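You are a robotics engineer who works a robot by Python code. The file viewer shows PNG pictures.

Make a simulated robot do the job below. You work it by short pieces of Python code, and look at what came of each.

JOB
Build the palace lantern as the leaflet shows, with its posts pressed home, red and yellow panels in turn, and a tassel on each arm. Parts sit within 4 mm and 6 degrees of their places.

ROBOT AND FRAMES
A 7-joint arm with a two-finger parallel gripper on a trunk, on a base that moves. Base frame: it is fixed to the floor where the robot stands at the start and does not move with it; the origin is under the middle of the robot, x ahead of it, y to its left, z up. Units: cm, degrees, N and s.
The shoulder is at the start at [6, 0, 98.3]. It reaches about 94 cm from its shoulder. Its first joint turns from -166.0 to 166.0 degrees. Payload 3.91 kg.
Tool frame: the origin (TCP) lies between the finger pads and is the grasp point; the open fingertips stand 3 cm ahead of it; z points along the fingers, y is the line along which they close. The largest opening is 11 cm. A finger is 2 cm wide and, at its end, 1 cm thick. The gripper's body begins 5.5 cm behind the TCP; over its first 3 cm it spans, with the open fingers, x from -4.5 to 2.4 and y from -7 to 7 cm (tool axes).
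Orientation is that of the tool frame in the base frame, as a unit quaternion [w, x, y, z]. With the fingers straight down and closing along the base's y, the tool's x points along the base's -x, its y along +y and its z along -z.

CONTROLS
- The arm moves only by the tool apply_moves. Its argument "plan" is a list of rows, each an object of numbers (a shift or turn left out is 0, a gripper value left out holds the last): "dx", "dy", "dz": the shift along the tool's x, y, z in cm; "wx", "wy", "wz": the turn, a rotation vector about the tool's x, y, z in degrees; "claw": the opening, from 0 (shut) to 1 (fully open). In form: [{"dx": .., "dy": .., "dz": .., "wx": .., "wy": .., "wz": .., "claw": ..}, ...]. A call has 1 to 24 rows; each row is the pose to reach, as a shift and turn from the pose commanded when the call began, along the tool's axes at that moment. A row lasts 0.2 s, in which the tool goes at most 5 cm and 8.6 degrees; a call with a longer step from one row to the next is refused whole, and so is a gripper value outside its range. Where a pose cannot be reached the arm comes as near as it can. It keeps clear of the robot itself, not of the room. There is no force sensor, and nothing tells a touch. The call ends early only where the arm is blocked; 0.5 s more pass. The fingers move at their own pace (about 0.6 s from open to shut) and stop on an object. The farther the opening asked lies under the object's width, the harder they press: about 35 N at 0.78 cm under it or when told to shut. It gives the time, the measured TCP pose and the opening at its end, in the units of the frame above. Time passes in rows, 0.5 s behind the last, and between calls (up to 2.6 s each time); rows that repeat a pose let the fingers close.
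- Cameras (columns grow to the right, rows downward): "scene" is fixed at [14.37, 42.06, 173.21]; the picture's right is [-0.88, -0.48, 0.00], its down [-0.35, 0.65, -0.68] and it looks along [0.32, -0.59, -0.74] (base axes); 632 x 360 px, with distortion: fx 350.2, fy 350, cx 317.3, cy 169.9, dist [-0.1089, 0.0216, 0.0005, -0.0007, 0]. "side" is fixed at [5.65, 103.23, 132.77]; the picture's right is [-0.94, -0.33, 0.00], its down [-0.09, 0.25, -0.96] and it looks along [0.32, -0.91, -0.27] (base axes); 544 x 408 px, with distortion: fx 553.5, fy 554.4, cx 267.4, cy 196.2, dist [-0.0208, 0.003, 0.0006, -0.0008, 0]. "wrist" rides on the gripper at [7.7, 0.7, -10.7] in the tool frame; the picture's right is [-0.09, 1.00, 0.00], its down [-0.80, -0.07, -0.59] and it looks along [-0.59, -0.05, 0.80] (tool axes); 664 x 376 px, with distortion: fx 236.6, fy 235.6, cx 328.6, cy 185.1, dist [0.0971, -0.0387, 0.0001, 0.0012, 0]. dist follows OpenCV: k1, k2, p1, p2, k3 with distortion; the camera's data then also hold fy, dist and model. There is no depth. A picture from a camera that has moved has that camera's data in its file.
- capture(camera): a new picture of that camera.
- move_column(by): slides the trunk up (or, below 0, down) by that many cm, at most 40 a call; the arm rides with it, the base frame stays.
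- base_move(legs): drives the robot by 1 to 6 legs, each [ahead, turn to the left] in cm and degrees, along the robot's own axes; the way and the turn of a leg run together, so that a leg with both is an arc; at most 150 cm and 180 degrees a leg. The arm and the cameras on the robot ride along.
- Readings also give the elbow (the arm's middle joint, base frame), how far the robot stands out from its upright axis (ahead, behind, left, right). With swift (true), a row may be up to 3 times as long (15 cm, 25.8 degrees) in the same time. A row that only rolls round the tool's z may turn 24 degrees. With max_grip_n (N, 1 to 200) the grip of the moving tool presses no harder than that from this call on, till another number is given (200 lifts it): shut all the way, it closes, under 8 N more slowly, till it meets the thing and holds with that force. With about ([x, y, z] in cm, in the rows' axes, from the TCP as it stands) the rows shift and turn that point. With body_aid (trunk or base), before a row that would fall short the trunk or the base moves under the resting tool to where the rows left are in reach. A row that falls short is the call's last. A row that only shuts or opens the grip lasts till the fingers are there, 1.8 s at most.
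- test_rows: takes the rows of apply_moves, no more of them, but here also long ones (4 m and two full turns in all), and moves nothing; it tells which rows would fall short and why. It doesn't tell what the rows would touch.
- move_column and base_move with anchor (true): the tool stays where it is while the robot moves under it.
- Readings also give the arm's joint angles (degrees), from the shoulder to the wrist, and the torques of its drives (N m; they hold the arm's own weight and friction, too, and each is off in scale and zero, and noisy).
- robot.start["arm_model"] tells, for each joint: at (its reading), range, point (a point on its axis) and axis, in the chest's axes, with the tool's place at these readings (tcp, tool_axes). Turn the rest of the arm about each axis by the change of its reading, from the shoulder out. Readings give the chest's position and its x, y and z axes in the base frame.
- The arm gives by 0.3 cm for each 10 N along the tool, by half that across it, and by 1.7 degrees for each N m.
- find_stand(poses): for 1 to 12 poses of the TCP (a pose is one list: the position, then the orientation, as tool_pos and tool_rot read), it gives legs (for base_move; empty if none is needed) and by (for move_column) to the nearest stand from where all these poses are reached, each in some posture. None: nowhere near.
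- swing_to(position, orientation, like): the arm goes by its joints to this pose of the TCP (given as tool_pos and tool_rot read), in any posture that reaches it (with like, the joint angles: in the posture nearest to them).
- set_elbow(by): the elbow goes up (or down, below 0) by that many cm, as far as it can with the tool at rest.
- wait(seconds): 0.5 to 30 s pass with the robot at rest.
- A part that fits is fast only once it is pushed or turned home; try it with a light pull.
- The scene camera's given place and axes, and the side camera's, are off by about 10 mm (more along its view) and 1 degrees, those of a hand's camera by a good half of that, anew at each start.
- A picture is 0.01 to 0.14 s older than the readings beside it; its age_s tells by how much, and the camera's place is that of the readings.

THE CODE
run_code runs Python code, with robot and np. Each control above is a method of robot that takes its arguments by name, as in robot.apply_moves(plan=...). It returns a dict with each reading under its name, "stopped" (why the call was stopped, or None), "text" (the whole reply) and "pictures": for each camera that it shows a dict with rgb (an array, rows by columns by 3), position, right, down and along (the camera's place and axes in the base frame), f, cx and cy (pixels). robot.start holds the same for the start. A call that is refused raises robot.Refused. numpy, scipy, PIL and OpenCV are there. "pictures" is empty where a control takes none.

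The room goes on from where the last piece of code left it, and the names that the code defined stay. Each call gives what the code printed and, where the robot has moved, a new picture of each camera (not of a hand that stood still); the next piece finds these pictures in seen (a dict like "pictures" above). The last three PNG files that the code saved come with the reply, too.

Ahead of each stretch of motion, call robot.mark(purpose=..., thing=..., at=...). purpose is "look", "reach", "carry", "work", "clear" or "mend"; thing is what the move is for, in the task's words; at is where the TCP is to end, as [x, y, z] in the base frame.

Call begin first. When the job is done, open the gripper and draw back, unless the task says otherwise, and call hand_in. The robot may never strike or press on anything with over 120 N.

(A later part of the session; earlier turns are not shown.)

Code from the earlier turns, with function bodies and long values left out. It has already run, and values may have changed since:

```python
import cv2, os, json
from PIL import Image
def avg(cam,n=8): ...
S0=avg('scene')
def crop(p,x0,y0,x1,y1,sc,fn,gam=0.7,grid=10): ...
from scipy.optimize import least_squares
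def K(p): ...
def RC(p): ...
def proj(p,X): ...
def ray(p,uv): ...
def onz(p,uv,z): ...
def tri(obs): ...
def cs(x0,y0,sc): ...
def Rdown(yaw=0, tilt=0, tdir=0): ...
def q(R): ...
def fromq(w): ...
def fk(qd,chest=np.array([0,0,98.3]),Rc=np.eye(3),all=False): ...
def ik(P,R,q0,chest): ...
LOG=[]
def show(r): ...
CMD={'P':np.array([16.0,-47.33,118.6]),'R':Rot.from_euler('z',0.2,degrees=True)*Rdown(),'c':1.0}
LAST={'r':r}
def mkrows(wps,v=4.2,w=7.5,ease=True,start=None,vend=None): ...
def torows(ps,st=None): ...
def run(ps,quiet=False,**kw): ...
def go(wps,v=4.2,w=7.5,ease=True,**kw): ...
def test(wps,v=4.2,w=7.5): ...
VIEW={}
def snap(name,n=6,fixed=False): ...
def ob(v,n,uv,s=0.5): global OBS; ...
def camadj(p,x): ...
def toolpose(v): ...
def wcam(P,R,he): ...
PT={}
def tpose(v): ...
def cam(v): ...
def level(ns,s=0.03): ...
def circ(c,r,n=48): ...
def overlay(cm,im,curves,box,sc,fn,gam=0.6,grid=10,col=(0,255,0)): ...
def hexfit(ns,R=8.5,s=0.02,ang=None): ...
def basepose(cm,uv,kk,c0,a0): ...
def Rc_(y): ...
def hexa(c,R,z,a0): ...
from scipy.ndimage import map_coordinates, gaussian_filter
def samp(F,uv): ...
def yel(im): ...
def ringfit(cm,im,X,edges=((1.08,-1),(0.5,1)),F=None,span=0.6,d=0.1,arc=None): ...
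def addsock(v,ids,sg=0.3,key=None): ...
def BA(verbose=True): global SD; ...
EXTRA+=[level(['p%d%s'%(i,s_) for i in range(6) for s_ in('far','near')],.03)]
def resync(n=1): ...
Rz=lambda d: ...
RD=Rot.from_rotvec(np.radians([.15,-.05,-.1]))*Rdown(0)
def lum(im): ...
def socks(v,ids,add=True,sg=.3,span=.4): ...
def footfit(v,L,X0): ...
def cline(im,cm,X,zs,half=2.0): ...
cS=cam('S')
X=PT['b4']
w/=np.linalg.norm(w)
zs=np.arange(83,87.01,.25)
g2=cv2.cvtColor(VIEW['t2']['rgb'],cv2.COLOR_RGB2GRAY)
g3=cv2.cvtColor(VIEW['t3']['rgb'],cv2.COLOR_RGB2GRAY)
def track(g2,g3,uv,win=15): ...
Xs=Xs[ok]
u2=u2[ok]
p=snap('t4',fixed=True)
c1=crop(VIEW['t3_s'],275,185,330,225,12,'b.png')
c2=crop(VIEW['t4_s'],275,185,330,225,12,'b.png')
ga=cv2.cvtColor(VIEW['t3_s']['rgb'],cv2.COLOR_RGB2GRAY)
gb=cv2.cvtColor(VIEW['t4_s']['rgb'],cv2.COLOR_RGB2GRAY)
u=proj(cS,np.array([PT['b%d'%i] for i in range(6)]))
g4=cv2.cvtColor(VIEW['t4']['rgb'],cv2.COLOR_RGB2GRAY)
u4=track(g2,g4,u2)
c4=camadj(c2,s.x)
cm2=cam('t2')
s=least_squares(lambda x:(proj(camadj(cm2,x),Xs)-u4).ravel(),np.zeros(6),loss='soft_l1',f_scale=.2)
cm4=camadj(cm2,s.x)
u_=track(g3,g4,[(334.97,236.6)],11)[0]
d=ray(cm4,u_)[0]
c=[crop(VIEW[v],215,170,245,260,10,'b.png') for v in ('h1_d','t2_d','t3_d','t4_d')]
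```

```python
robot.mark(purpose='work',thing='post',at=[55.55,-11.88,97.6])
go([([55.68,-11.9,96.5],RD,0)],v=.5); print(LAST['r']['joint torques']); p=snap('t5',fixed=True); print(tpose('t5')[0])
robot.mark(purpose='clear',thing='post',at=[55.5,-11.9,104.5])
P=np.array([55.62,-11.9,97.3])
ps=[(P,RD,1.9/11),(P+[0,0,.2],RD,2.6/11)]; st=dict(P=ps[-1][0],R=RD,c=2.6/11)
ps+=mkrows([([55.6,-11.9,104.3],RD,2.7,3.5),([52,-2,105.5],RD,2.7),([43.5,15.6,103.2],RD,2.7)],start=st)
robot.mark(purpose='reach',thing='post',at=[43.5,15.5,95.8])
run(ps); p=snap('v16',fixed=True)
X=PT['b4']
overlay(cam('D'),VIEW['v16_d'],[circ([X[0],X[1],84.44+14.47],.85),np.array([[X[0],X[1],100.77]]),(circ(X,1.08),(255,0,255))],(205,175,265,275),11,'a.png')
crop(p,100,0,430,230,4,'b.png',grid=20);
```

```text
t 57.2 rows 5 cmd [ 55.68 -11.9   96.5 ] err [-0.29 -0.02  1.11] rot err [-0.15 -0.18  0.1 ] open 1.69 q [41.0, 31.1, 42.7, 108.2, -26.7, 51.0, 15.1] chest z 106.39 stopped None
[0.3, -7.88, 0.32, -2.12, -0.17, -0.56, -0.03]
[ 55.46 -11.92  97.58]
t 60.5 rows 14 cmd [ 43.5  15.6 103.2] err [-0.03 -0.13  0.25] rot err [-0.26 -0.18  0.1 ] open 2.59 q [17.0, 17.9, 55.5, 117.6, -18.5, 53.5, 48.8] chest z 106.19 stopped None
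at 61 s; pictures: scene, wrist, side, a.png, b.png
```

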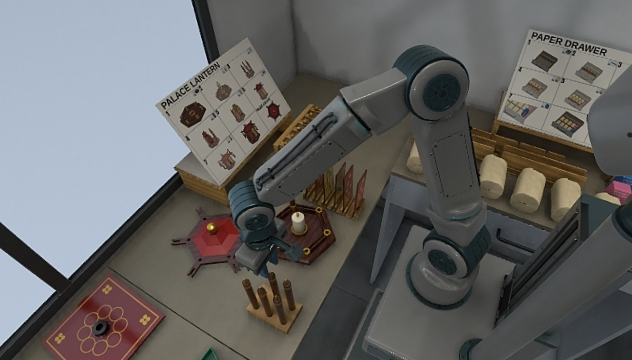

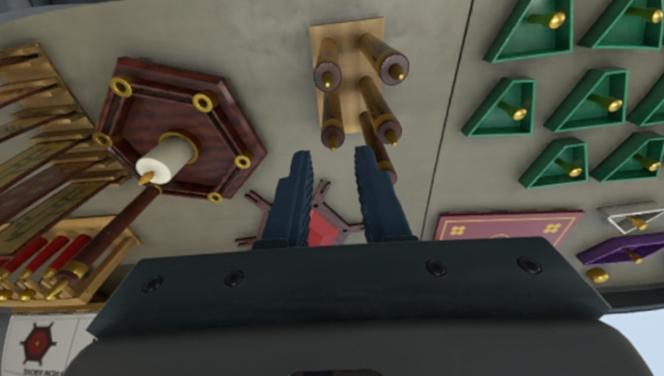

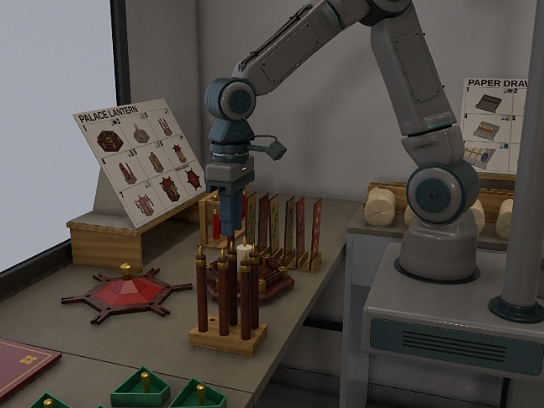

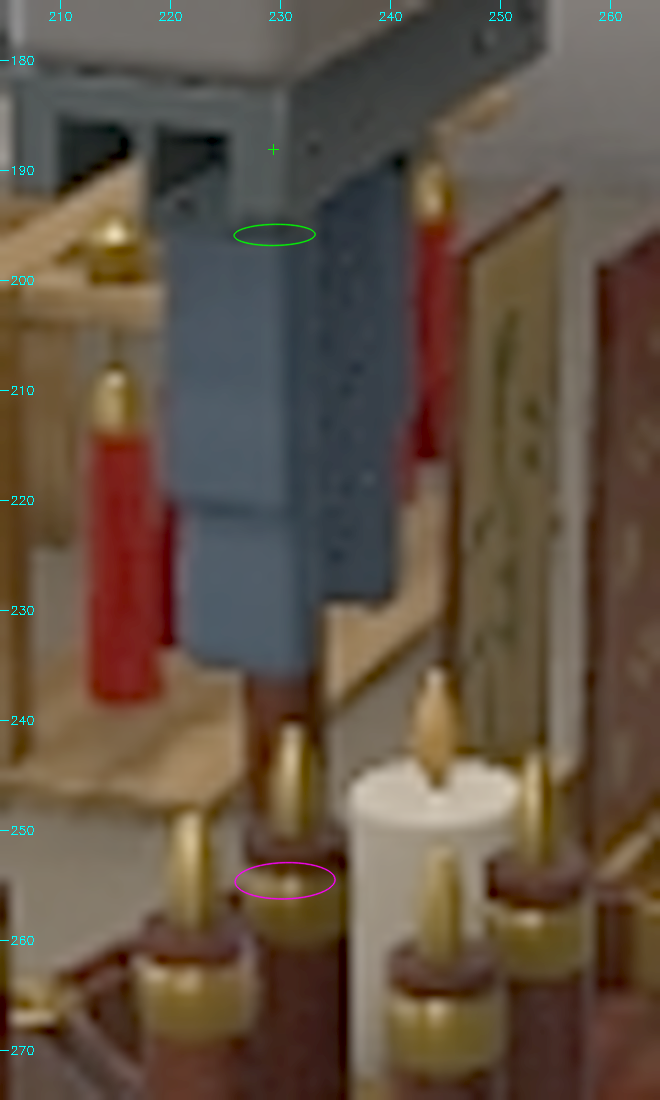

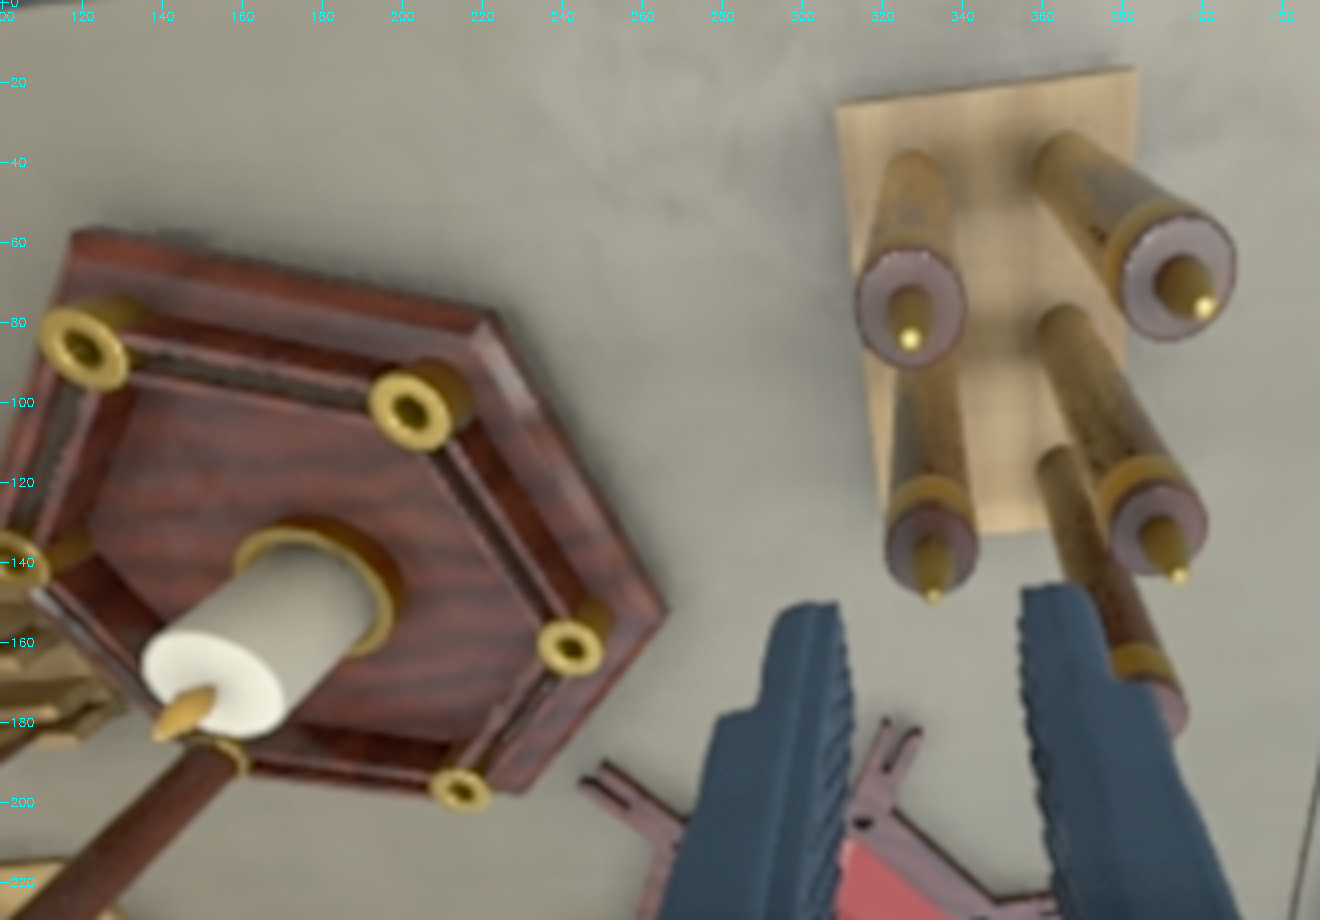

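```python
f16=cs(100,0,4)
for n,u in dict(pE=f16(933,596),pB=f16(1179,576),pF=f16(910,339),pC=f16(1204,307),hole3=f16(863,822)).items(): ob('v16',n,u,.5)
socks('v16',[0,1,2,3]); BA(); print({n:PT[n] for n in('pE','pF','pC','pB')})
X=PT['b4']; cm=cam('v16')
overlay(cm,VIEW['v16'],[circ(X,.85),(circ(X,1.08),(255,0,255))],(135,170,175,205),20,'b.png')
def pick_post(n,vias,i,tag):
    Pv,Rv=tpose(LASTV[0]); off=CMD['P']-Pv
    Pg=np.r_[PT[n][:2]+off[:2]-[.05,0],95.72]
    ps=mkrows([(Pg,RD,2.6)],v=2.6); ps+=[(Pg,RD,1.9/11),(Pg,RD,0)]
    robot.mark(purpose='reach',thing='post',at=Pg.round(1).tolist())
    run(ps); snap('g'+tag,n=2); print('grip',tpose('g'+tag)[0],'post',PT[n])
    T=np.r_[PT['b%d'%i][:2]+[.0,.05],100.6]
    robot.mark(purpose='carry',thing='post',at=[T[0].round(1),T[1].round(1),97.8])
    go([(Pg+[0,0,3.2],RD,0,1.7)]+[(np.array(v_),RD,0,3.8) for v_ in vias]+[(T,RD,0,3)]); snap('h'+tag,fixed=True)
def aim_post(i,tag,L=None,arc=(85,275)):
    v='h'+tag; L=L or tpose('g'+tag)[0][2]-82.38
    rel,s1=footfit(v,L,[0,0]); Pv,Rv=tpose(v); foot=Pv+Rv.apply(rel)
    c,u,s2=ringfit(cam(v),VIEW[v]['rgb'],PT['b%d'%i],arc=arc,span=.4)
    print('foot rel',rel,round(s1,2),'foot',foot,'socket seen',c,round(s2,1),'map',PT['b%d'%i],'foot-socket',(foot-c)[:2])
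    print('scene',cline(VIEW[v+'_s']['rgb'],cam('S'),PT['b%d'%i],[88,89,90])); print('side',cline(VIEW[v+'_d']['rgb'],cam('D'),PT['b%d'%i],[88,89,90]))
    c1=overlay(cam(v),VIEW[v],[circ(foot,.85),(circ(c,1.08),(255,0,255))],(305,75,357,135),12,'a.png')
    u=proj(cam('D'),PT['b%d'%i])[0].astype(int); c2=crop(VIEW[v+'_d'],u[0]-20,u[1]-40,u[0]+20,u[1]+20,12,'a.png')
    Image.fromarray(np.hstack([c1,c2])).save('a.png')
    return (foot-c)[:2]
LASTV=['v16']
pick_post('pE',[[43.7,12.5,101.7],[44.8,0,102],[45.6,-9,101.8]],5,'2')
d=aim_post(5,'2')
X=PT['b4']
overlay(cam('D'),VIEW['h2_d'],[circ([X[0],X[1],84.44+14.47],.85),np.array([[X[0],X[1],100.77]]),(circ(X,1.08),(255,0,255))],(205,175,265,275),11,'c.png');
```

```text
socket 0 [41.4  -7.94 84.44] d [ 0.05 -0.01] 8.9
  socket 1 [43.69  0.23 84.44] d [ 0.04 -0.03] 10.6
  socket 2 [51.91  2.32 84.44] d [ 0.03 -0.04] 8.9
  socket 3 [57.87 -3.77 84.44] d [ 0.04 -0.06] 6.4
  big tool W None LB [1.12 0.58]
  big tool W None RB [-0.76  0.78]
rms 0.36 he [-0.26 -0.38  0.72  0.19  0.07  0.03] +- [0.04 0.08 0.11 0.09 0.09 0.07] tip -0.04 S [-0.43  0.18  1.7   0.02 -0.98  1.03] D [-0.16 -0.01  1.58  0.22  0.03 -0.08] t 1.8
{'pE': array([43.47, 15.5 , 98.66]), 'pF': array([39.31, 15.48, 98.69]), 'pC': array([39.31, 19.64, 98.65]), 'pB': array([43.47, 19.65, 98.66])}
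t 62.3 rows 6 cmd [43.48 15.61 95.72] err [-0.21 -0.15  0.07] rot err [-0.15 -0.18  0.1 ] open 1.69 q [9.3, 25.4, 47.6, 122.6, -27.7, 43.1, 56.8] chest z 106.19 stopped None
grip [43.22 15.48 95.77] post [43.47 15.5  98.66]
t 65.9 rows 12 cmd [ 47.3  -13.95 100.6 ] err [-0.09 -0.05  0.24] rot err [-0.15 -0.18  0.1 ] open 1.69 q [53.5, 16.6, 46.8, 121.4, -16.3, 48.1, 3.4] chest z 106.22 stopped None
foot rel [-0.27 -0.02 13.39] 0.32 foot [ 47.48 -13.97  87.4 ] socket seen [ 47.3  -14.    84.43] 11.6 map [ 47.3  -14.    84.43] foot-socket [0.19 0.03]
scene (array([-0.87, -0.5 ,  0.  ]), [(88, np.float64(-0.2), np.float64(1.3)), (89, np.float64(-0.17), np.float64(1.25)), (90, np.float64(-0.22), np.float64(1.45))])
side (array([-0.94, -0.33,  0.  ]), [(88, np.float64(0.08), np.float64(2.15)), (89, np.float64(0.04), np.float64(2.12)), (90, np.float64(0.04), np.float64(2.12))])
at 66 s; pictures: scene, wrist, side, b.png, a.png, c.png
```

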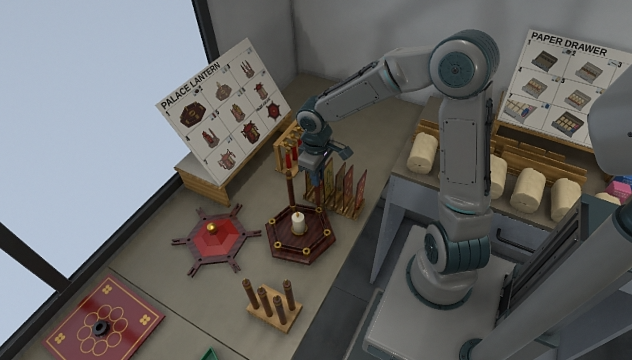

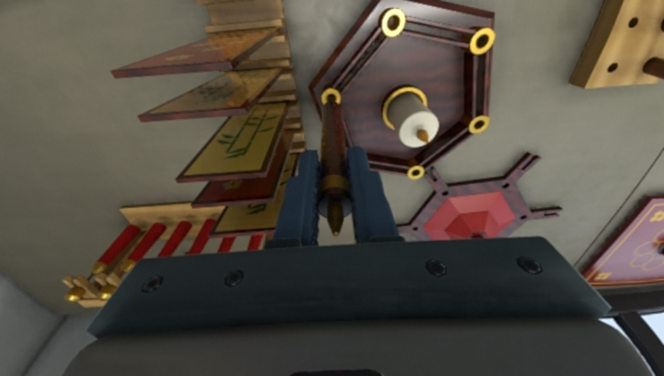

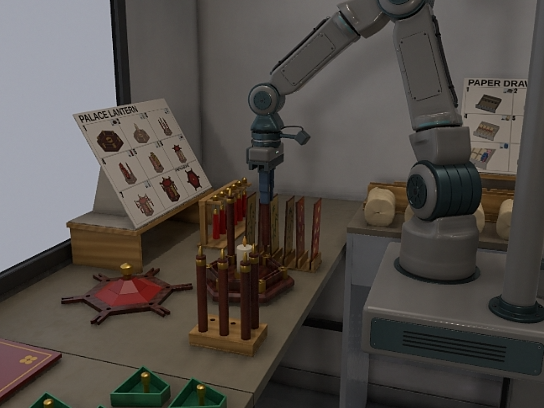

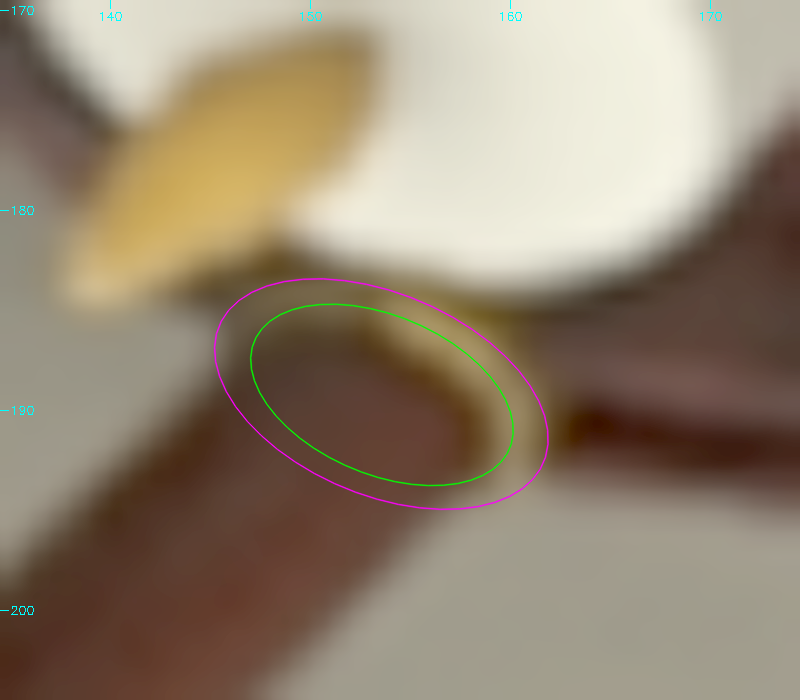

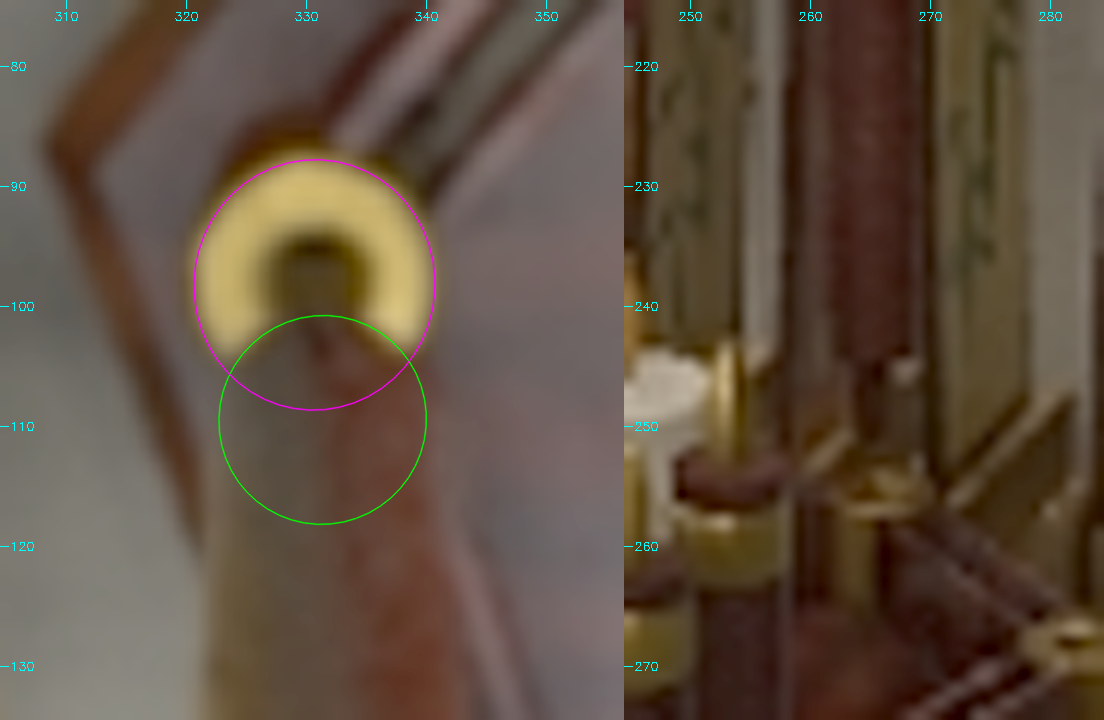

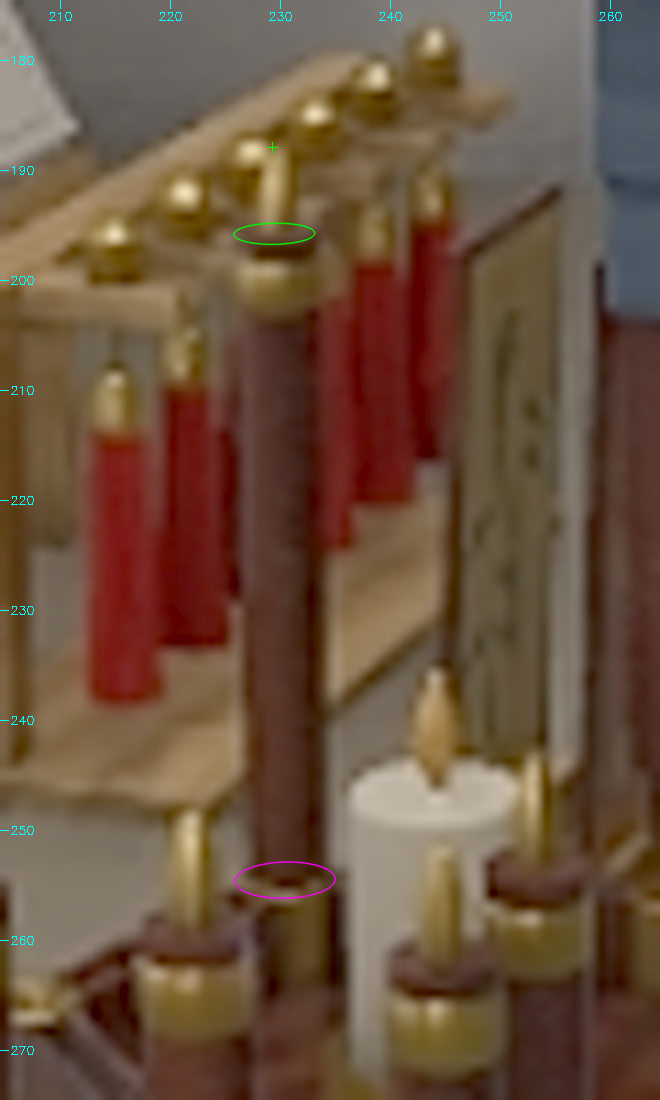

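```python
for e_ in LOG[3:7]: print(e_['P'],e_['r']['tool_pos'],e_['r']['joint torques'])
def wrench(r):
    """Jacobian column for a vertical force at the TCP"""
    qd=np.array(r['joint angles']); J=np.array([(fk(qd+0.01*e_)[0]-fk(qd)[0])/np.radians(.01) for e_ in np.eye(7)])/100; return J[:,2]
robot.mark(purpose='work',thing='post',at=[47.3,-14,97.8])
t0_=np.array(LAST['r']['joint torques']); print(t0_,wrench(LAST['r']))
P=CMD['P']+[-.05,-.02,0]
go([([P[0],P[1],97.95],RD,0)],v=.7); print(LAST['r']['joint torques'],wrench(LAST['r'])); snap('t6',fixed=True); print(tpose('t6')[0])
```

```text
[ 71.11 -71.18  85.22] [71.08, -71.08, 85.48] [0.35, -30.72, 0.01, -6.44, 0.04, -0.68, 0.09]
[ 71.11 -71.18  85.52] [71.1, -71.09, 85.48] [0.37, -38.8, 1.01, -9.04, 0.13, -1.02, -0.08]
[ 70.21 -69.98  89.52] [70.24, -69.8, 89.67] [0.31, -47.69, 0.81, -13.31, -0.01, -1.84, 0.11]
[ 60.25  -5.9  103.  ] [60.25, -5.82, 103.1] [0.19, -10.95, 0.12, -10.91, 0.18, -1.86, -0.03]
[  0.36 -11.78   2.06  -6.22   0.06   0.05   0.06] [ 0.   -0.3   0.07 -0.28 -0.   -0.    0.  ]
t 67.2 rows 5 cmd [ 47.25 -13.97  97.95] err [-0.08  0.15  0.36] rot err [-0.38  0.39 -0.13] open 1.69 q [52.3, 20.1, 46.4, 123.0, -21.0, 45.0, 7.8] chest z 106.14 stopped None
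[-0.01, -13.76, 3.13, -5.8, 0.19, -0.52, 0.03] [ 0.   -0.3   0.09 -0.26 -0.    0.    0.  ]
[ 47.16 -13.87  98.16]
at 67 s; pictures: scene, wrist, side
```

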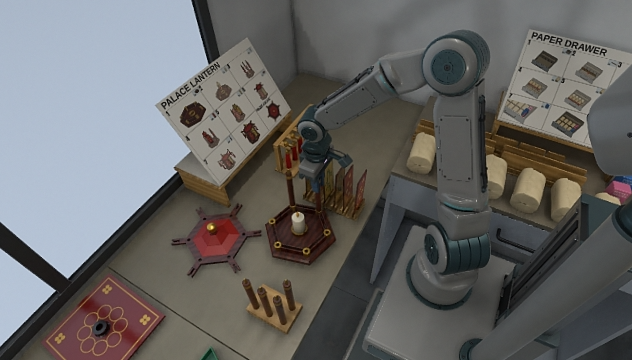

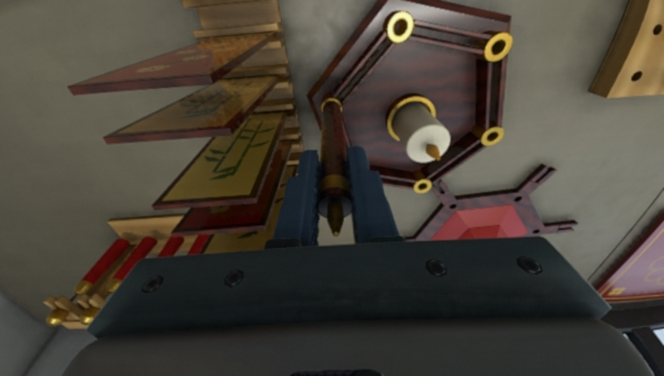

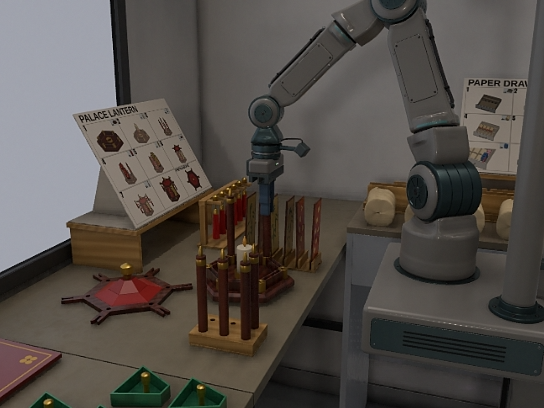

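```python
def gray(v): return cv2.cvtColor(VIEW[v]['rgb'],cv2.COLOR_RGB2GRAY)
def relcam(v0,v1,names):
    cm=cam(v0); Xs=np.array([PT[n] for n in names]); u=proj(cm,Xs); ok=(u[:,0]>8)&(u[:,0]<655)&(u[:,1]>8)&(u[:,1]<236); Xs=Xs[ok]; u=u[ok]; u1=track(gray(v0),gray(v1),u)
    s=least_squares(lambda x:(proj(camadj(cm,x),Xs)-u1).ravel(),np.zeros(6),loss='soft_l1',f_scale=.2); return camadj(cm,s.x),np.abs(s.fun).mean()
P=CMD['P'].copy()
go([([P[0]+.12,P[1]-.1,97.5],RD,0)],v=.4); print(LAST['r']['joint torques']); snap('t7',fixed=True)
go([([P[0]+.2,P[1]-.1,96.65],RD,0)],v=.45); print(LAST['r']['joint torques']); snap('t8',fixed=True)
nm=['b0','b1','b2','b3','hole2','hole3','p3near','p3far','p4near','p4far','p5near','p5far','p2far','t5','t4']
for v in ('t6','t7','t8'):
    cm_,e_=relcam('t6',v,nm); u_=track(gray('t6'),gray(v),[(335,233)],11)[0]; d=ray(cm_,u_)[0]
    Ptool=cm_['position']-(cam('t6')['position']-tpose('t6')[0])
    print(v,'cam',cm_['position'],round(e_,2),'tip px',u_,'tip',cm_['position']+d*(PT['b5'][0]+.1-cm_['position'][0])/d[0])
c=[crop(VIEW[v],310,85,352,125,9,'a.png') for v in ('t6','t7','t8')]; Image.fromarray(np.hstack(c)).save('a.png')
c=[crop(VIEW[v],250,240,280,270,14,'b.png') for v in ('t6_d','t7_d','t8_d')]; Image.fromarray(np.hstack(c)).save('b.png')
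```

```text
t 67.8 rows 2 cmd [ 47.37 -14.07  97.5 ] err [-0.14  0.22  0.45] rot err [-0.26  0.39 -0.01] open 1.69 q [52.1, 20.6, 46.0, 122.9, -21.2, 44.9, 7.9] chest z 106.2 stopped None
[0.17, -10.86, 2.11, -5.74, -0.02, -0.8, 0.03]
t 68.7 rows 3 cmd [ 47.45 -14.07  96.65] err [-0.32  0.14  1.27] rot err [-0.15 -0.18  0.1 ] open 1.69 q [52.1, 20.7, 45.9, 123.0, -21.4, 44.1, 7.8] chest z 106.27 stopped None
[0.37, -3.8, -0.04, -3.24, -0.37, -1.26, 0.06]
t6 cam [ 39.59 -13.44 108.14] 0.0 tip px [335. 233.] tip [ 47.4  -13.88 100.98]
t7 cam [ 39.63 -13.5  107.97] 0.05 tip px [334.98 232.93] tip [ 47.4  -13.93 100.82]
t8 cam [ 39.53 -13.5  107.81] 0.09 tip px [334.98 234.54] tip [ 47.4  -13.93 100.82]
at 69 s; pictures: scene, wrist, side, a.png, b.png
```

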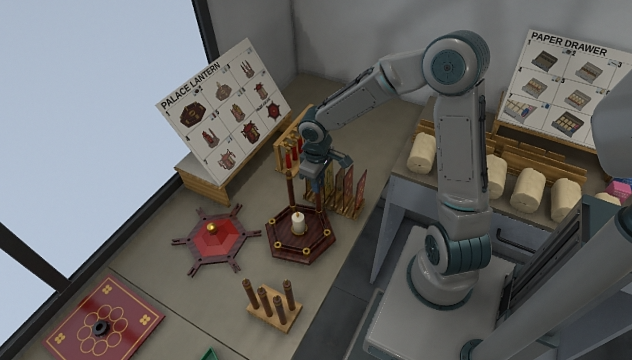

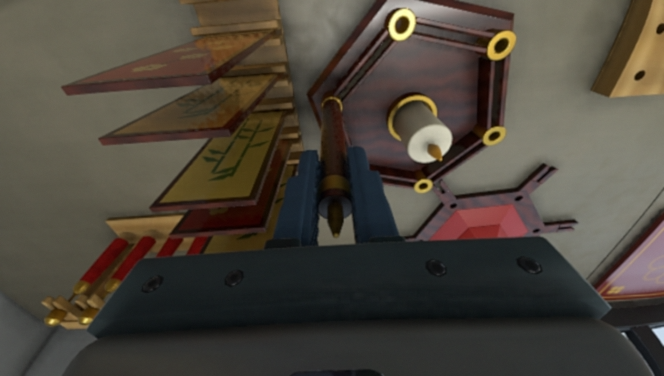

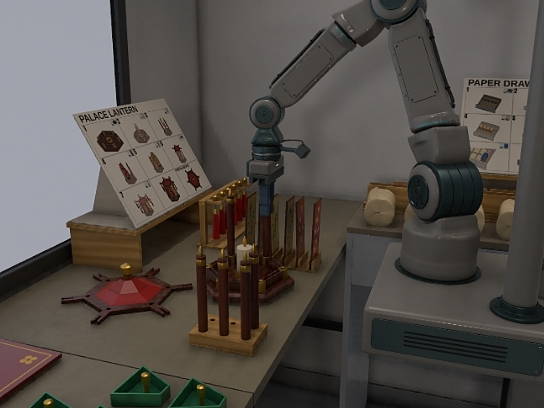

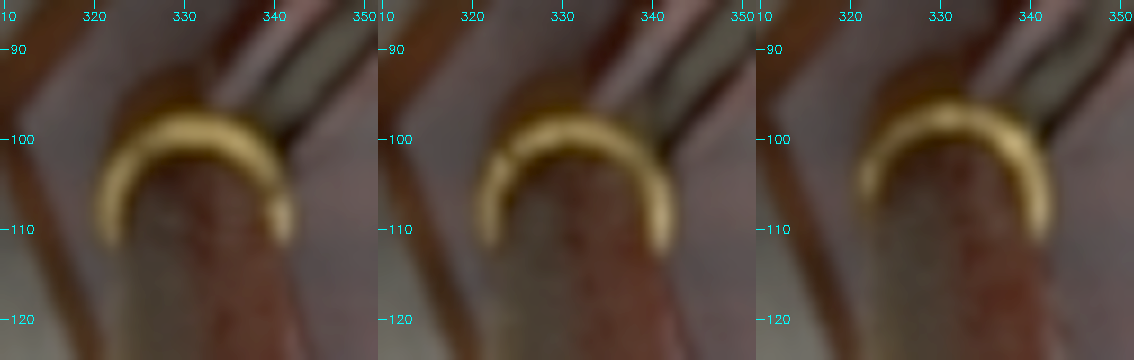

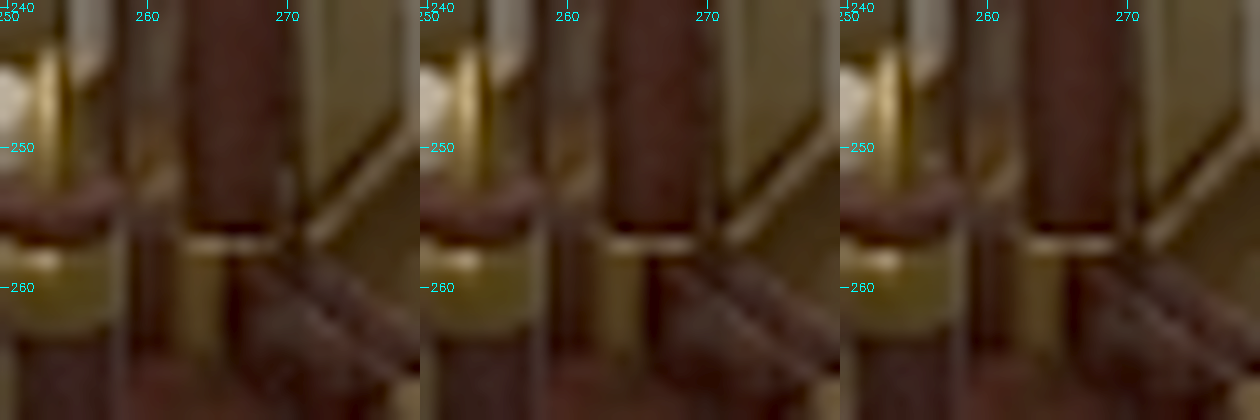

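```python
c=[crop(VIEW['h2'],560,0,664,110,6,'a.png'),crop(VIEW['t6'],560,0,664,110,6,'a.png')]; Image.fromarray(np.hstack(c)).save('a.png')
c=[crop(VIEW['v16'],295,5,400,145,6,'b.png'),crop(VIEW['v15'],295,5,400,145,6,'b.png')]; Image.fromarray(np.hstack(c)).save('b.png')
crop(VIEW['t8_d'],180,305,275,362,13,'c.png',grid=5);
```

```text
at 69 s; pictures: a.png, b.png, c.png
```

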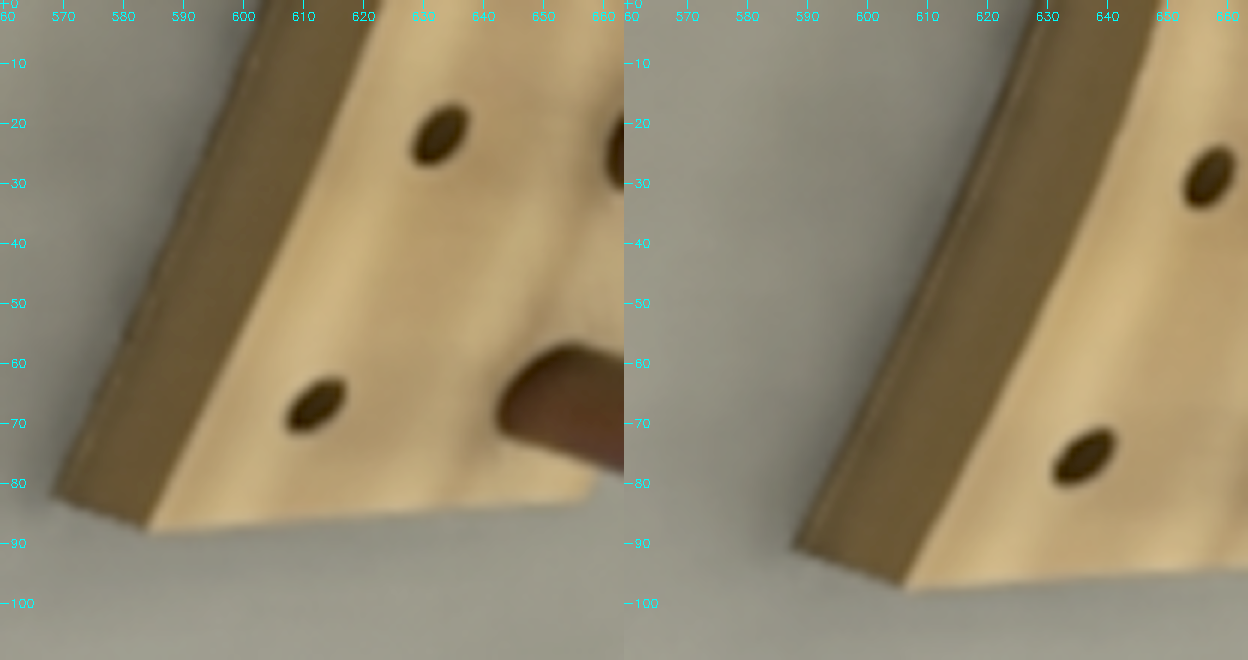

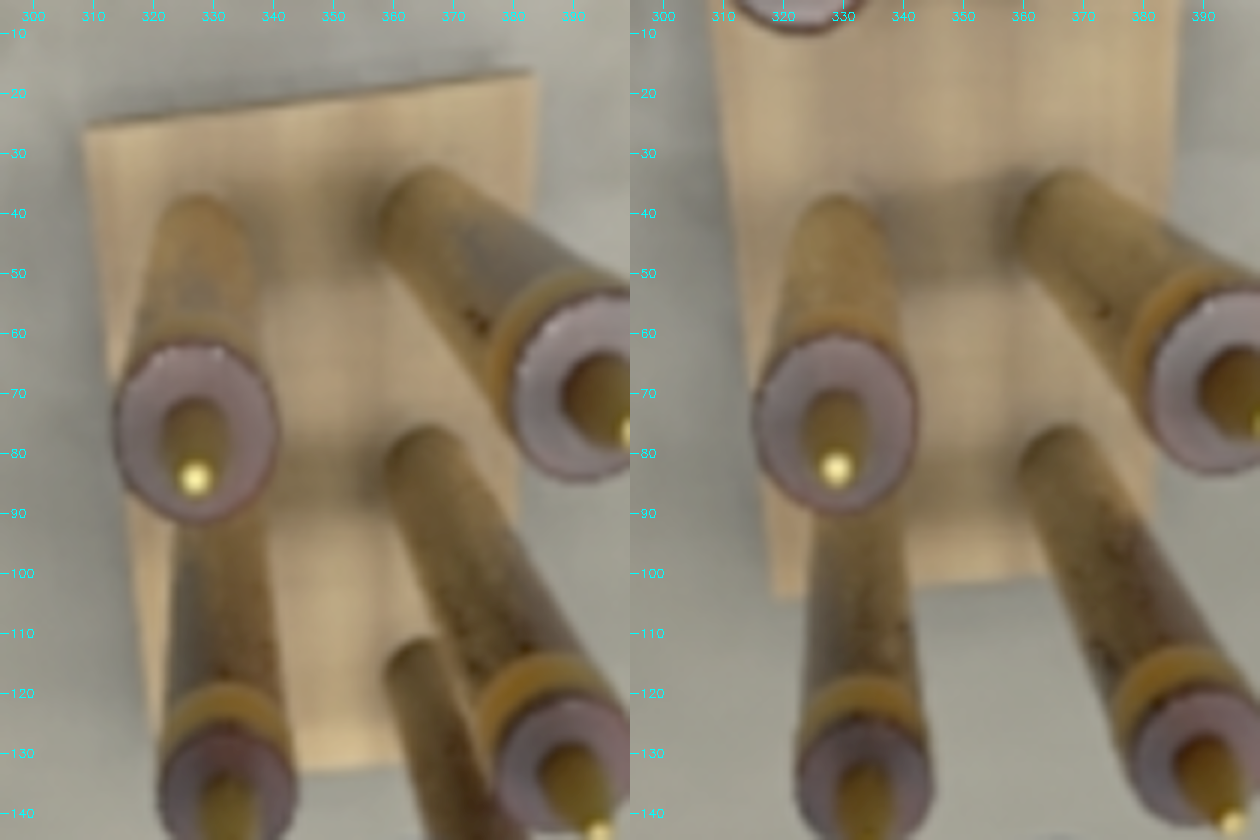

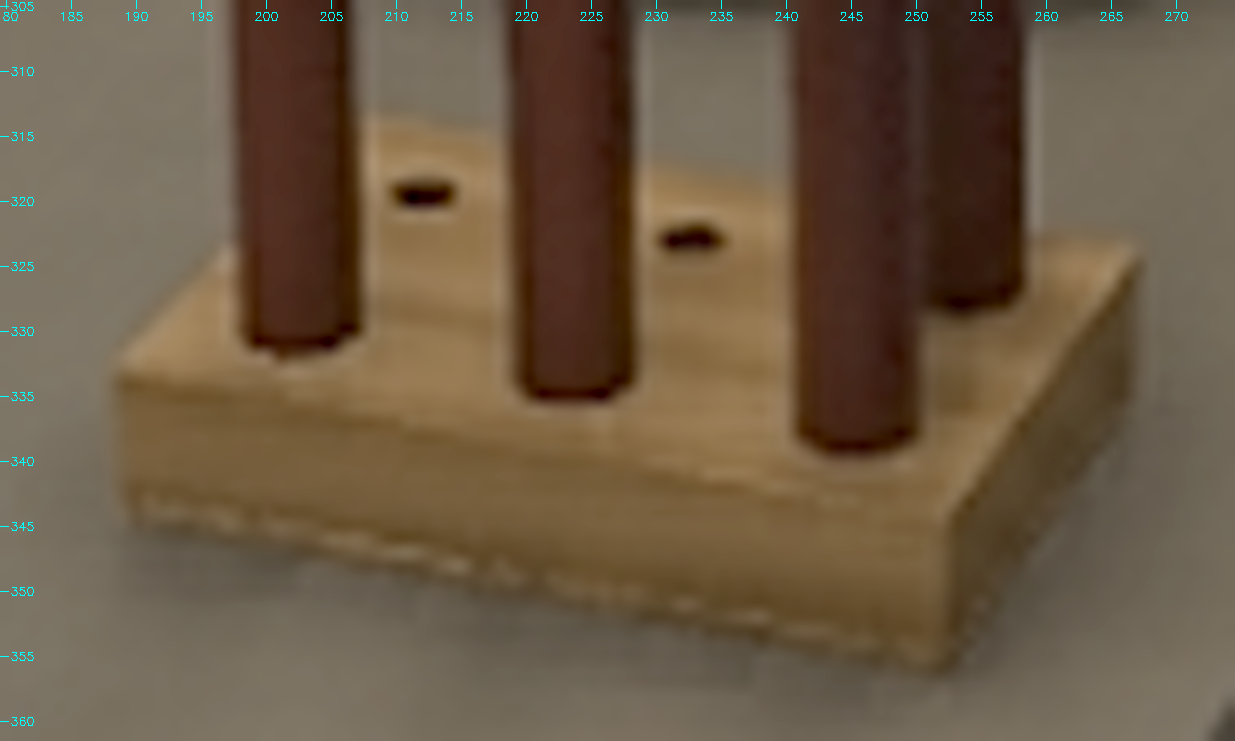

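```python
A1=cs(560,0,6); B1=cs(295,5,6); C1=cs(180,305,13)
for n,u in dict(hE=A1(440,135),hD=A1(316,405),rack4=A1(148,533),rack4b=A1(51,494)).items(): ob('h2',n,u,.5)
for n,u in dict(hE=A1(1209-624,178),hD=A1(1084-624,457),rack4=A1(905-624,590),rack4b=A1(791-624,548)).items(): ob('t6',n,u,.5)
ob('v15','rack4',B1(774-630,597),.5); ob('v16','rack3',B1(83,129),.5); ob('v16','rack2',B1(537,73),.5)
ob('D','hD',C1(424,194),.4); ob('D','hE',C1(691,239),.4); ob('D','rack2',C1(950,524),.6); ob('D','rack3',C1(1139,246),.6); ob('D','rack1',C1(113,373),.6); ob('D','rack2b',C1(948,674),.6)
socks('h2',[0,1,2,3]); socks('t6',[0,1,2,3])
EXTRA+=[level(['hD','hE','rack1','rack2','rack3','rack4'],.02),lambda D_:(D_['hD'][:2]-D_['pD'][:2])/.05,lambda D_:(D_['hE'][:2]-D_['pE'][:2])/.05,lambda D_:(D_['rack4b'][:2]-D_['rack4'][:2])/.02]
BA()
for n in ('hD','rack4','rack4b','b0','pD','p0far','hole2','t0'): print(n,PT[n],SD[n])
```

```text
socket 0 [41.36 -7.94 84.43] d [-0.01 -0.02] 12.4
  socket 1 [43.64  0.22 84.44] d [-0.02 -0.04] 15.3
  socket 2 [51.85  2.31 84.43] d [-0.04 -0.05] 11.3
  socket 3 [57.77 -3.74 84.44] d [-0.05 -0.03] 10.4
  socket 0 [41.42 -7.89 84.43] d [0.05 0.02] 13.2
  socket 1 [43.7   0.29 84.44] d [0.04 0.03] 15.3
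  socket 2 [51.93  2.39 84.43] d [0.04 0.03] 11.6
  socket 3 [57.88 -3.69 84.44] d [0.05 0.01] 10.6
  big tool W None LA [ 0.72 -0.9 ]
  big tool W None LB [1.28 0.5 ]
  big tool W None RB [-0.82  0.77]
rms 0.36 he [-0.28 -0.37  0.71  0.24  0.12  0.01] +- [0.03 0.08 0.11 0.08 0.08 0.07] tip -0.03 S [-0.5   0.2   1.72  0.03 -0.94  1.  ] D [-0.3   0.14  1.81  0.27  0.08 -0.06] t 2.2
hD [47.72 15.48 82.32] [0.06 0.06 0.14]
rack4 [49.7  13.62 82.32] [0.06 0.06 0.14]
rack4b [49.69 13.62 80.02] [0.06 0.06 0.16]
b0 [41.36 -7.91 84.44] [0.04 0.03 0.13]
pD [47.7  15.48 98.58] [0.06 0.05 0.16]
p0far [ 54.15 -24.94  96.95] [0.05 0.05 0.14]
hole2 [64.56  2.56 80.99] [0.07 0.05 0.15]
t0 [ 66.09 -26.7   93.71] [0.09 0.08 0.16]
at 69 s; pictures: none, as the robot has not moved
```

```python
def release_post(nxt,via,tag):
    Pv,_=tpose(LASTV[0]); robot.mark(purpose='clear',thing='post',at=[round(Pv[0],1),round(Pv[1],1),104.3])
    P=np.r_[CMD['P'][:2]*.5+Pv[:2]*.5+[.05,0],97.5]
    ps=[(P,RD,1.9/11),(P+[0,0,.2],RD,2.6/11)]; st=dict(P=ps[-1][0],R=RD,c=2.6/11)
    T=np.r_[PT[nxt][:2]+[.05,.12],103.0]
    ps+=mkrows([(np.r_[P[:2],104.4],RD,2.6,3.6)]+[(np.array(v_),RD,2.6) for v_ in via]+[(T,RD,2.6)],start=st)
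    robot.mark(purpose='reach',thing='post',at=[T[0].round(1),T[1].round(1),95.8])
    run(ps); snap('a'+tag,n=4); LASTV[0]='a'+tag
    # check the pin tip where it is expected
    im=VIEW['a'+tag]['rgb'].astype(float); u=proj(cam('a'+tag),PT[nxt])[0]; x0,y0=int(u[0])-7,int(u[1])-7
    w_=gaussian_filter(im[y0:y0+15,x0:x0+15,:2].sum(2)-im[y0:y0+15,x0:x0+15,2],1); j,i=np.unravel_index(w_.argmax(),w_.shape); e_=np.array([x0+i,y0+j])-u
    print('pin seen off by',e_,'px'); assert np.abs(e_).max()<4
def pick_post(n,vias,i,tag):
    Pv,Rv=tpose(LASTV[0]); off=CMD['P']-Pv
    Pg=np.r_[PT[n][:2]+off[:2]*.5+[.05,.05],95.72]
    ps=mkrows([(Pg,RD,2.6)],v=2.6); ps+=[(Pg,RD,1.9/11),(Pg,RD,0)]
    run(ps); snap('g'+tag,n=1); print('grip',tpose('g'+tag)[0],'post',PT[n]); assert 1.5<LAST['r']['opening']<1.9
    T=np.r_[PT['b%d'%i][:2]+[-.05,.03],100.6]
    robot.mark(purpose='carry',thing='post',at=[T[0].round(1),T[1].round(1),97.9])
    go([(Pg+[0,0,3.2],RD,0,1.7)]+[(np.array(v_),RD,0,3.8) for v_ in vias]+[(T,RD,0,3)]); snap('h'+tag,fixed=True)
def press_post(i,d,tag):
    P=CMD['P'][:2]-np.array(d)+[.13,0]; robot.mark(purpose='work',thing='post',at=[P[0].round(1),P[1].round(1),97.9])
    E=PT['b%d'%i][:2]+[.08,0]; E=P+np.clip(E-P,-.15,.15)
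    go([(np.r_[P,99.7],RD,0,.6),(np.r_[P,98.6],RD,0,.8),(np.r_[E,96.85],RD,0,.7)],ease=False); snap('s'+tag,fixed=True); LASTV[0]='s'+tag
    print('seat',tpose('s'+tag)[0],'rise over the rack',tpose('s'+tag)[0][2]-tpose('g'+tag)[0][2],'tip px',track(gray('h'+tag),gray('s'+tag),[(335,232)],11)[0]-[335,232],LAST['r']['joint torques'])
    c=[crop(VIEW[v],305,80,360,245,5,'a.png') for v in ('h'+tag,'s'+tag)]; Image.fromarray(np.hstack(c)).save('s.png')
LASTV[0]='t8'
release_post('pA',[[47.4,0,105.3]],'3')
pick_post('pA',[[49,17,101.7],[55,6,102]],3,'3')
d=aim_post(3,'3',L=tpose('g3')[0][2]-82.32)
```

```text
t 72.0 rows 14 cmd [ 47.73  19.79 103.  ] err [-0.23  0.24  0.23] rot err [-0.15  0.05  0.1 ] open 2.59 q [7.5, 26.9, 51.8, 106.6, -24.7, 58.4, 54.8] chest z 106.22 stopped None
pin seen off by [1.95 0.19] px
t 74.2 rows 6 cmd [47.83 19.58 95.72] err [-0.29  0.15  0.25] rot err [-0.15  0.05  0.1 ] open 1.67 q [4.1, 33.1, 47.0, 111.3, -31.7, 49.4, 60.1] chest z 106.22 stopped None
grip [47.55 19.73 95.84] post [47.68 19.67 98.64]
t 76.8 rows 11 cmd [ 57.75  -3.66 100.6 ] err [-0.15  0.08  0.13] rot err [-0.04  0.05  0.1 ] open 1.67 q [33.8, 31.9, 47.8, 103.0, -27.5, 57.5, 25.2] chest z 106.18 stopped None
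foot rel [-0.24  0.01 13.52] 0.63 foot [57.82 -3.5  87.17] socket seen [57.79 -3.65 84.44] 10.8 map [57.8  -3.69 84.44] foot-socket [0.03 0.15]
scene (array([-0.73, -0.69,  0.  ]), [(88, np.float64(-0.07), np.float64(1.65)), (89, np.float64(-0.07), np.float64(1.7)), (90, np.float64(-0.07), np.float64(1.65))])
side (array([-0.9 , -0.44,  0.  ]), [(88, np.float64(0.0), np.float64(1.75)), (89, np.float64(0.01), np.float64(1.78)), (90, np.float64(0.03), np.float64(1.7))])
at 77 s; pictures: scene, wrist, side, a.png
```

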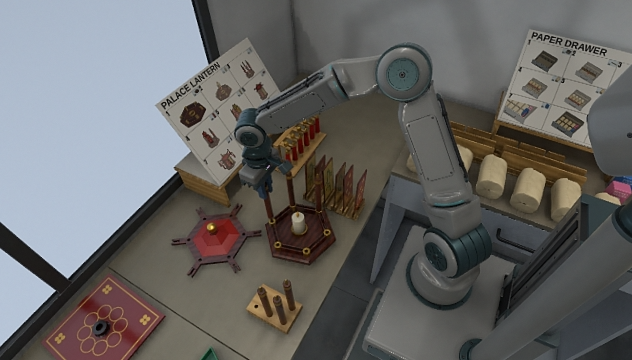

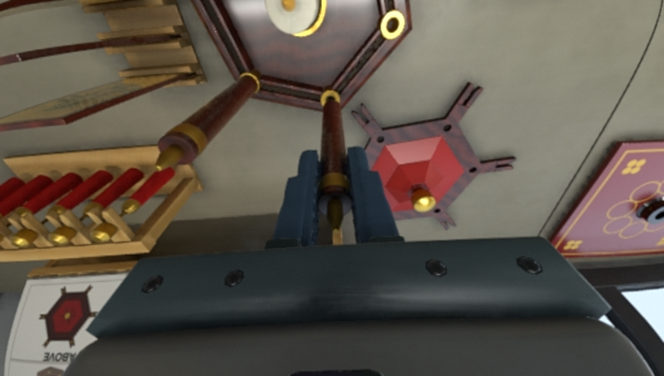

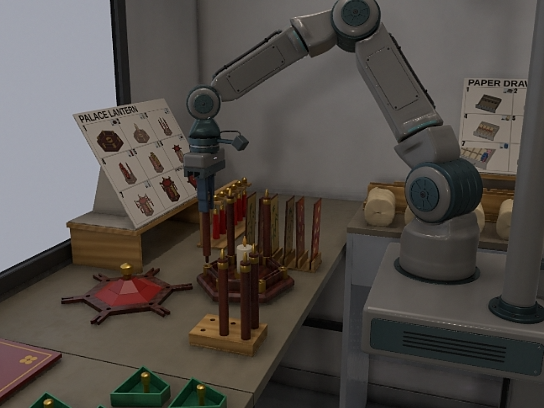

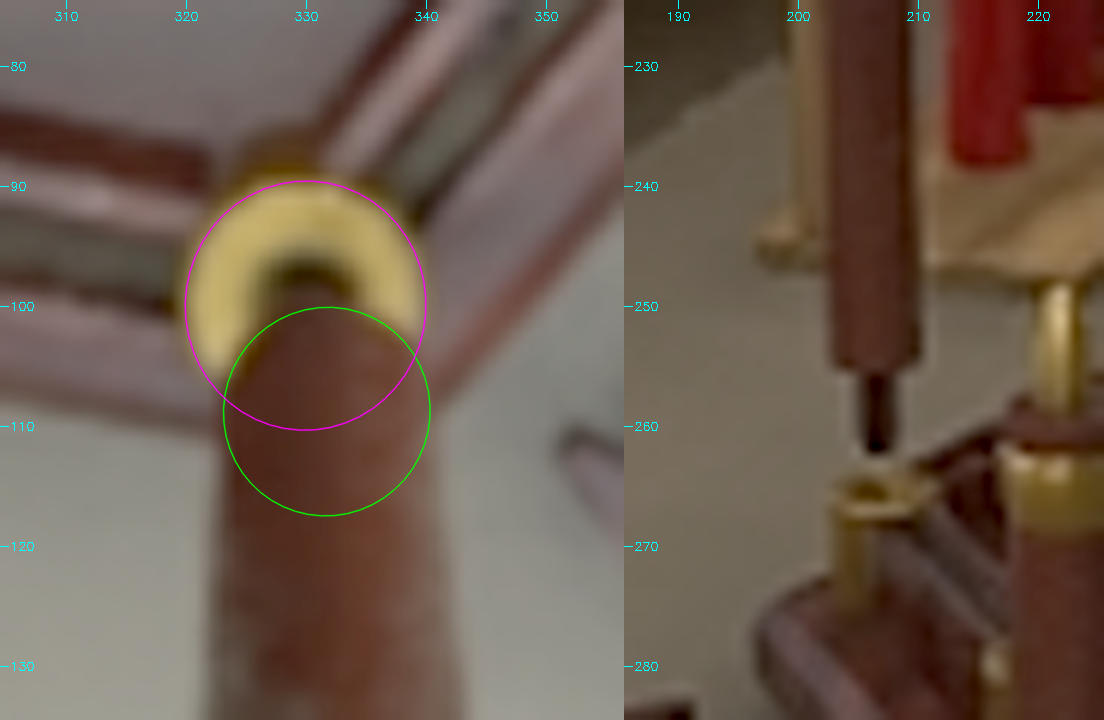

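```python
press_post(3,d,'3')
c=[crop(VIEW[v],190,240,225,285,14,'b.png',grid=5) for v in ('h3_d','s3_d')]; Image.fromarray(np.hstack(c)).save('b.png')
for v in ('h3_d','s3_d'):
    im=VIEW[v]['rgb'].astype(float); print(v); print(im[250:272,203:205].mean(1).round(0).T)
print(tpose('h3')[0],tpose('s3')[0],proj(cam('D'),[PT['b3'],PT['b3']+[0,0,1]]))
```

```text
t 78.4 rows 6 cmd [57.88 -3.69 96.85] err [-0.18  0.12  1.12] rot err [-0.15 -0.18  0.1 ] open 1.67 q [32.0, 34.1, 45.4, 104.3, -29.6, 54.1, 26.7] chest z 106.22 stopped None
seat [57.67 -3.61 97.99] rise over the rack 2.1512714136271427 tip px [0.44 0.32] [0.27, -7.86, 1.55, -1.24, 0.07, -0.87, -0.02]
h3_d
[[46. 46. 49. 48. 48. 50. 90. 88. 86. 87. 86. 84. 84. 85. 83. 72. 82. 77. 62. 62. 60. 60.]
 [22. 23. 26. 25. 26. 32. 75. 75. 75. 76. 74. 74. 74. 74. 70. 56. 64. 58. 43. 45. 44. 43.]
 [13. 14. 16. 16. 15. 20. 62. 62. 61. 62. 60. 60. 59. 58. 50. 33. 38. 31. 17. 22. 21. 20.]]
s3_d
[[52. 52. 53. 54. 54. 54. 54. 54. 56. 56. 58. 56. 60. 59. 60. 52. 58. 73. 56. 58. 58. 56.]
 [29. 30. 29. 29. 30. 30. 29. 30. 31. 32. 34. 32. 38. 38. 40. 34. 39. 54. 38. 39. 40. 40.]
 [20. 20. 18. 19. 20. 20. 20. 20. 21. 22. 24. 22. 28. 28. 28. 20. 21. 32. 14. 16. 18. 19.]]
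[ 57.58  -3.54 100.69] [57.67 -3.61 97.99] [[206.92 265.64]
 [206.8  261.49]]
at 78 s; pictures: scene, wrist, side, a.png, s.png, b.png
```

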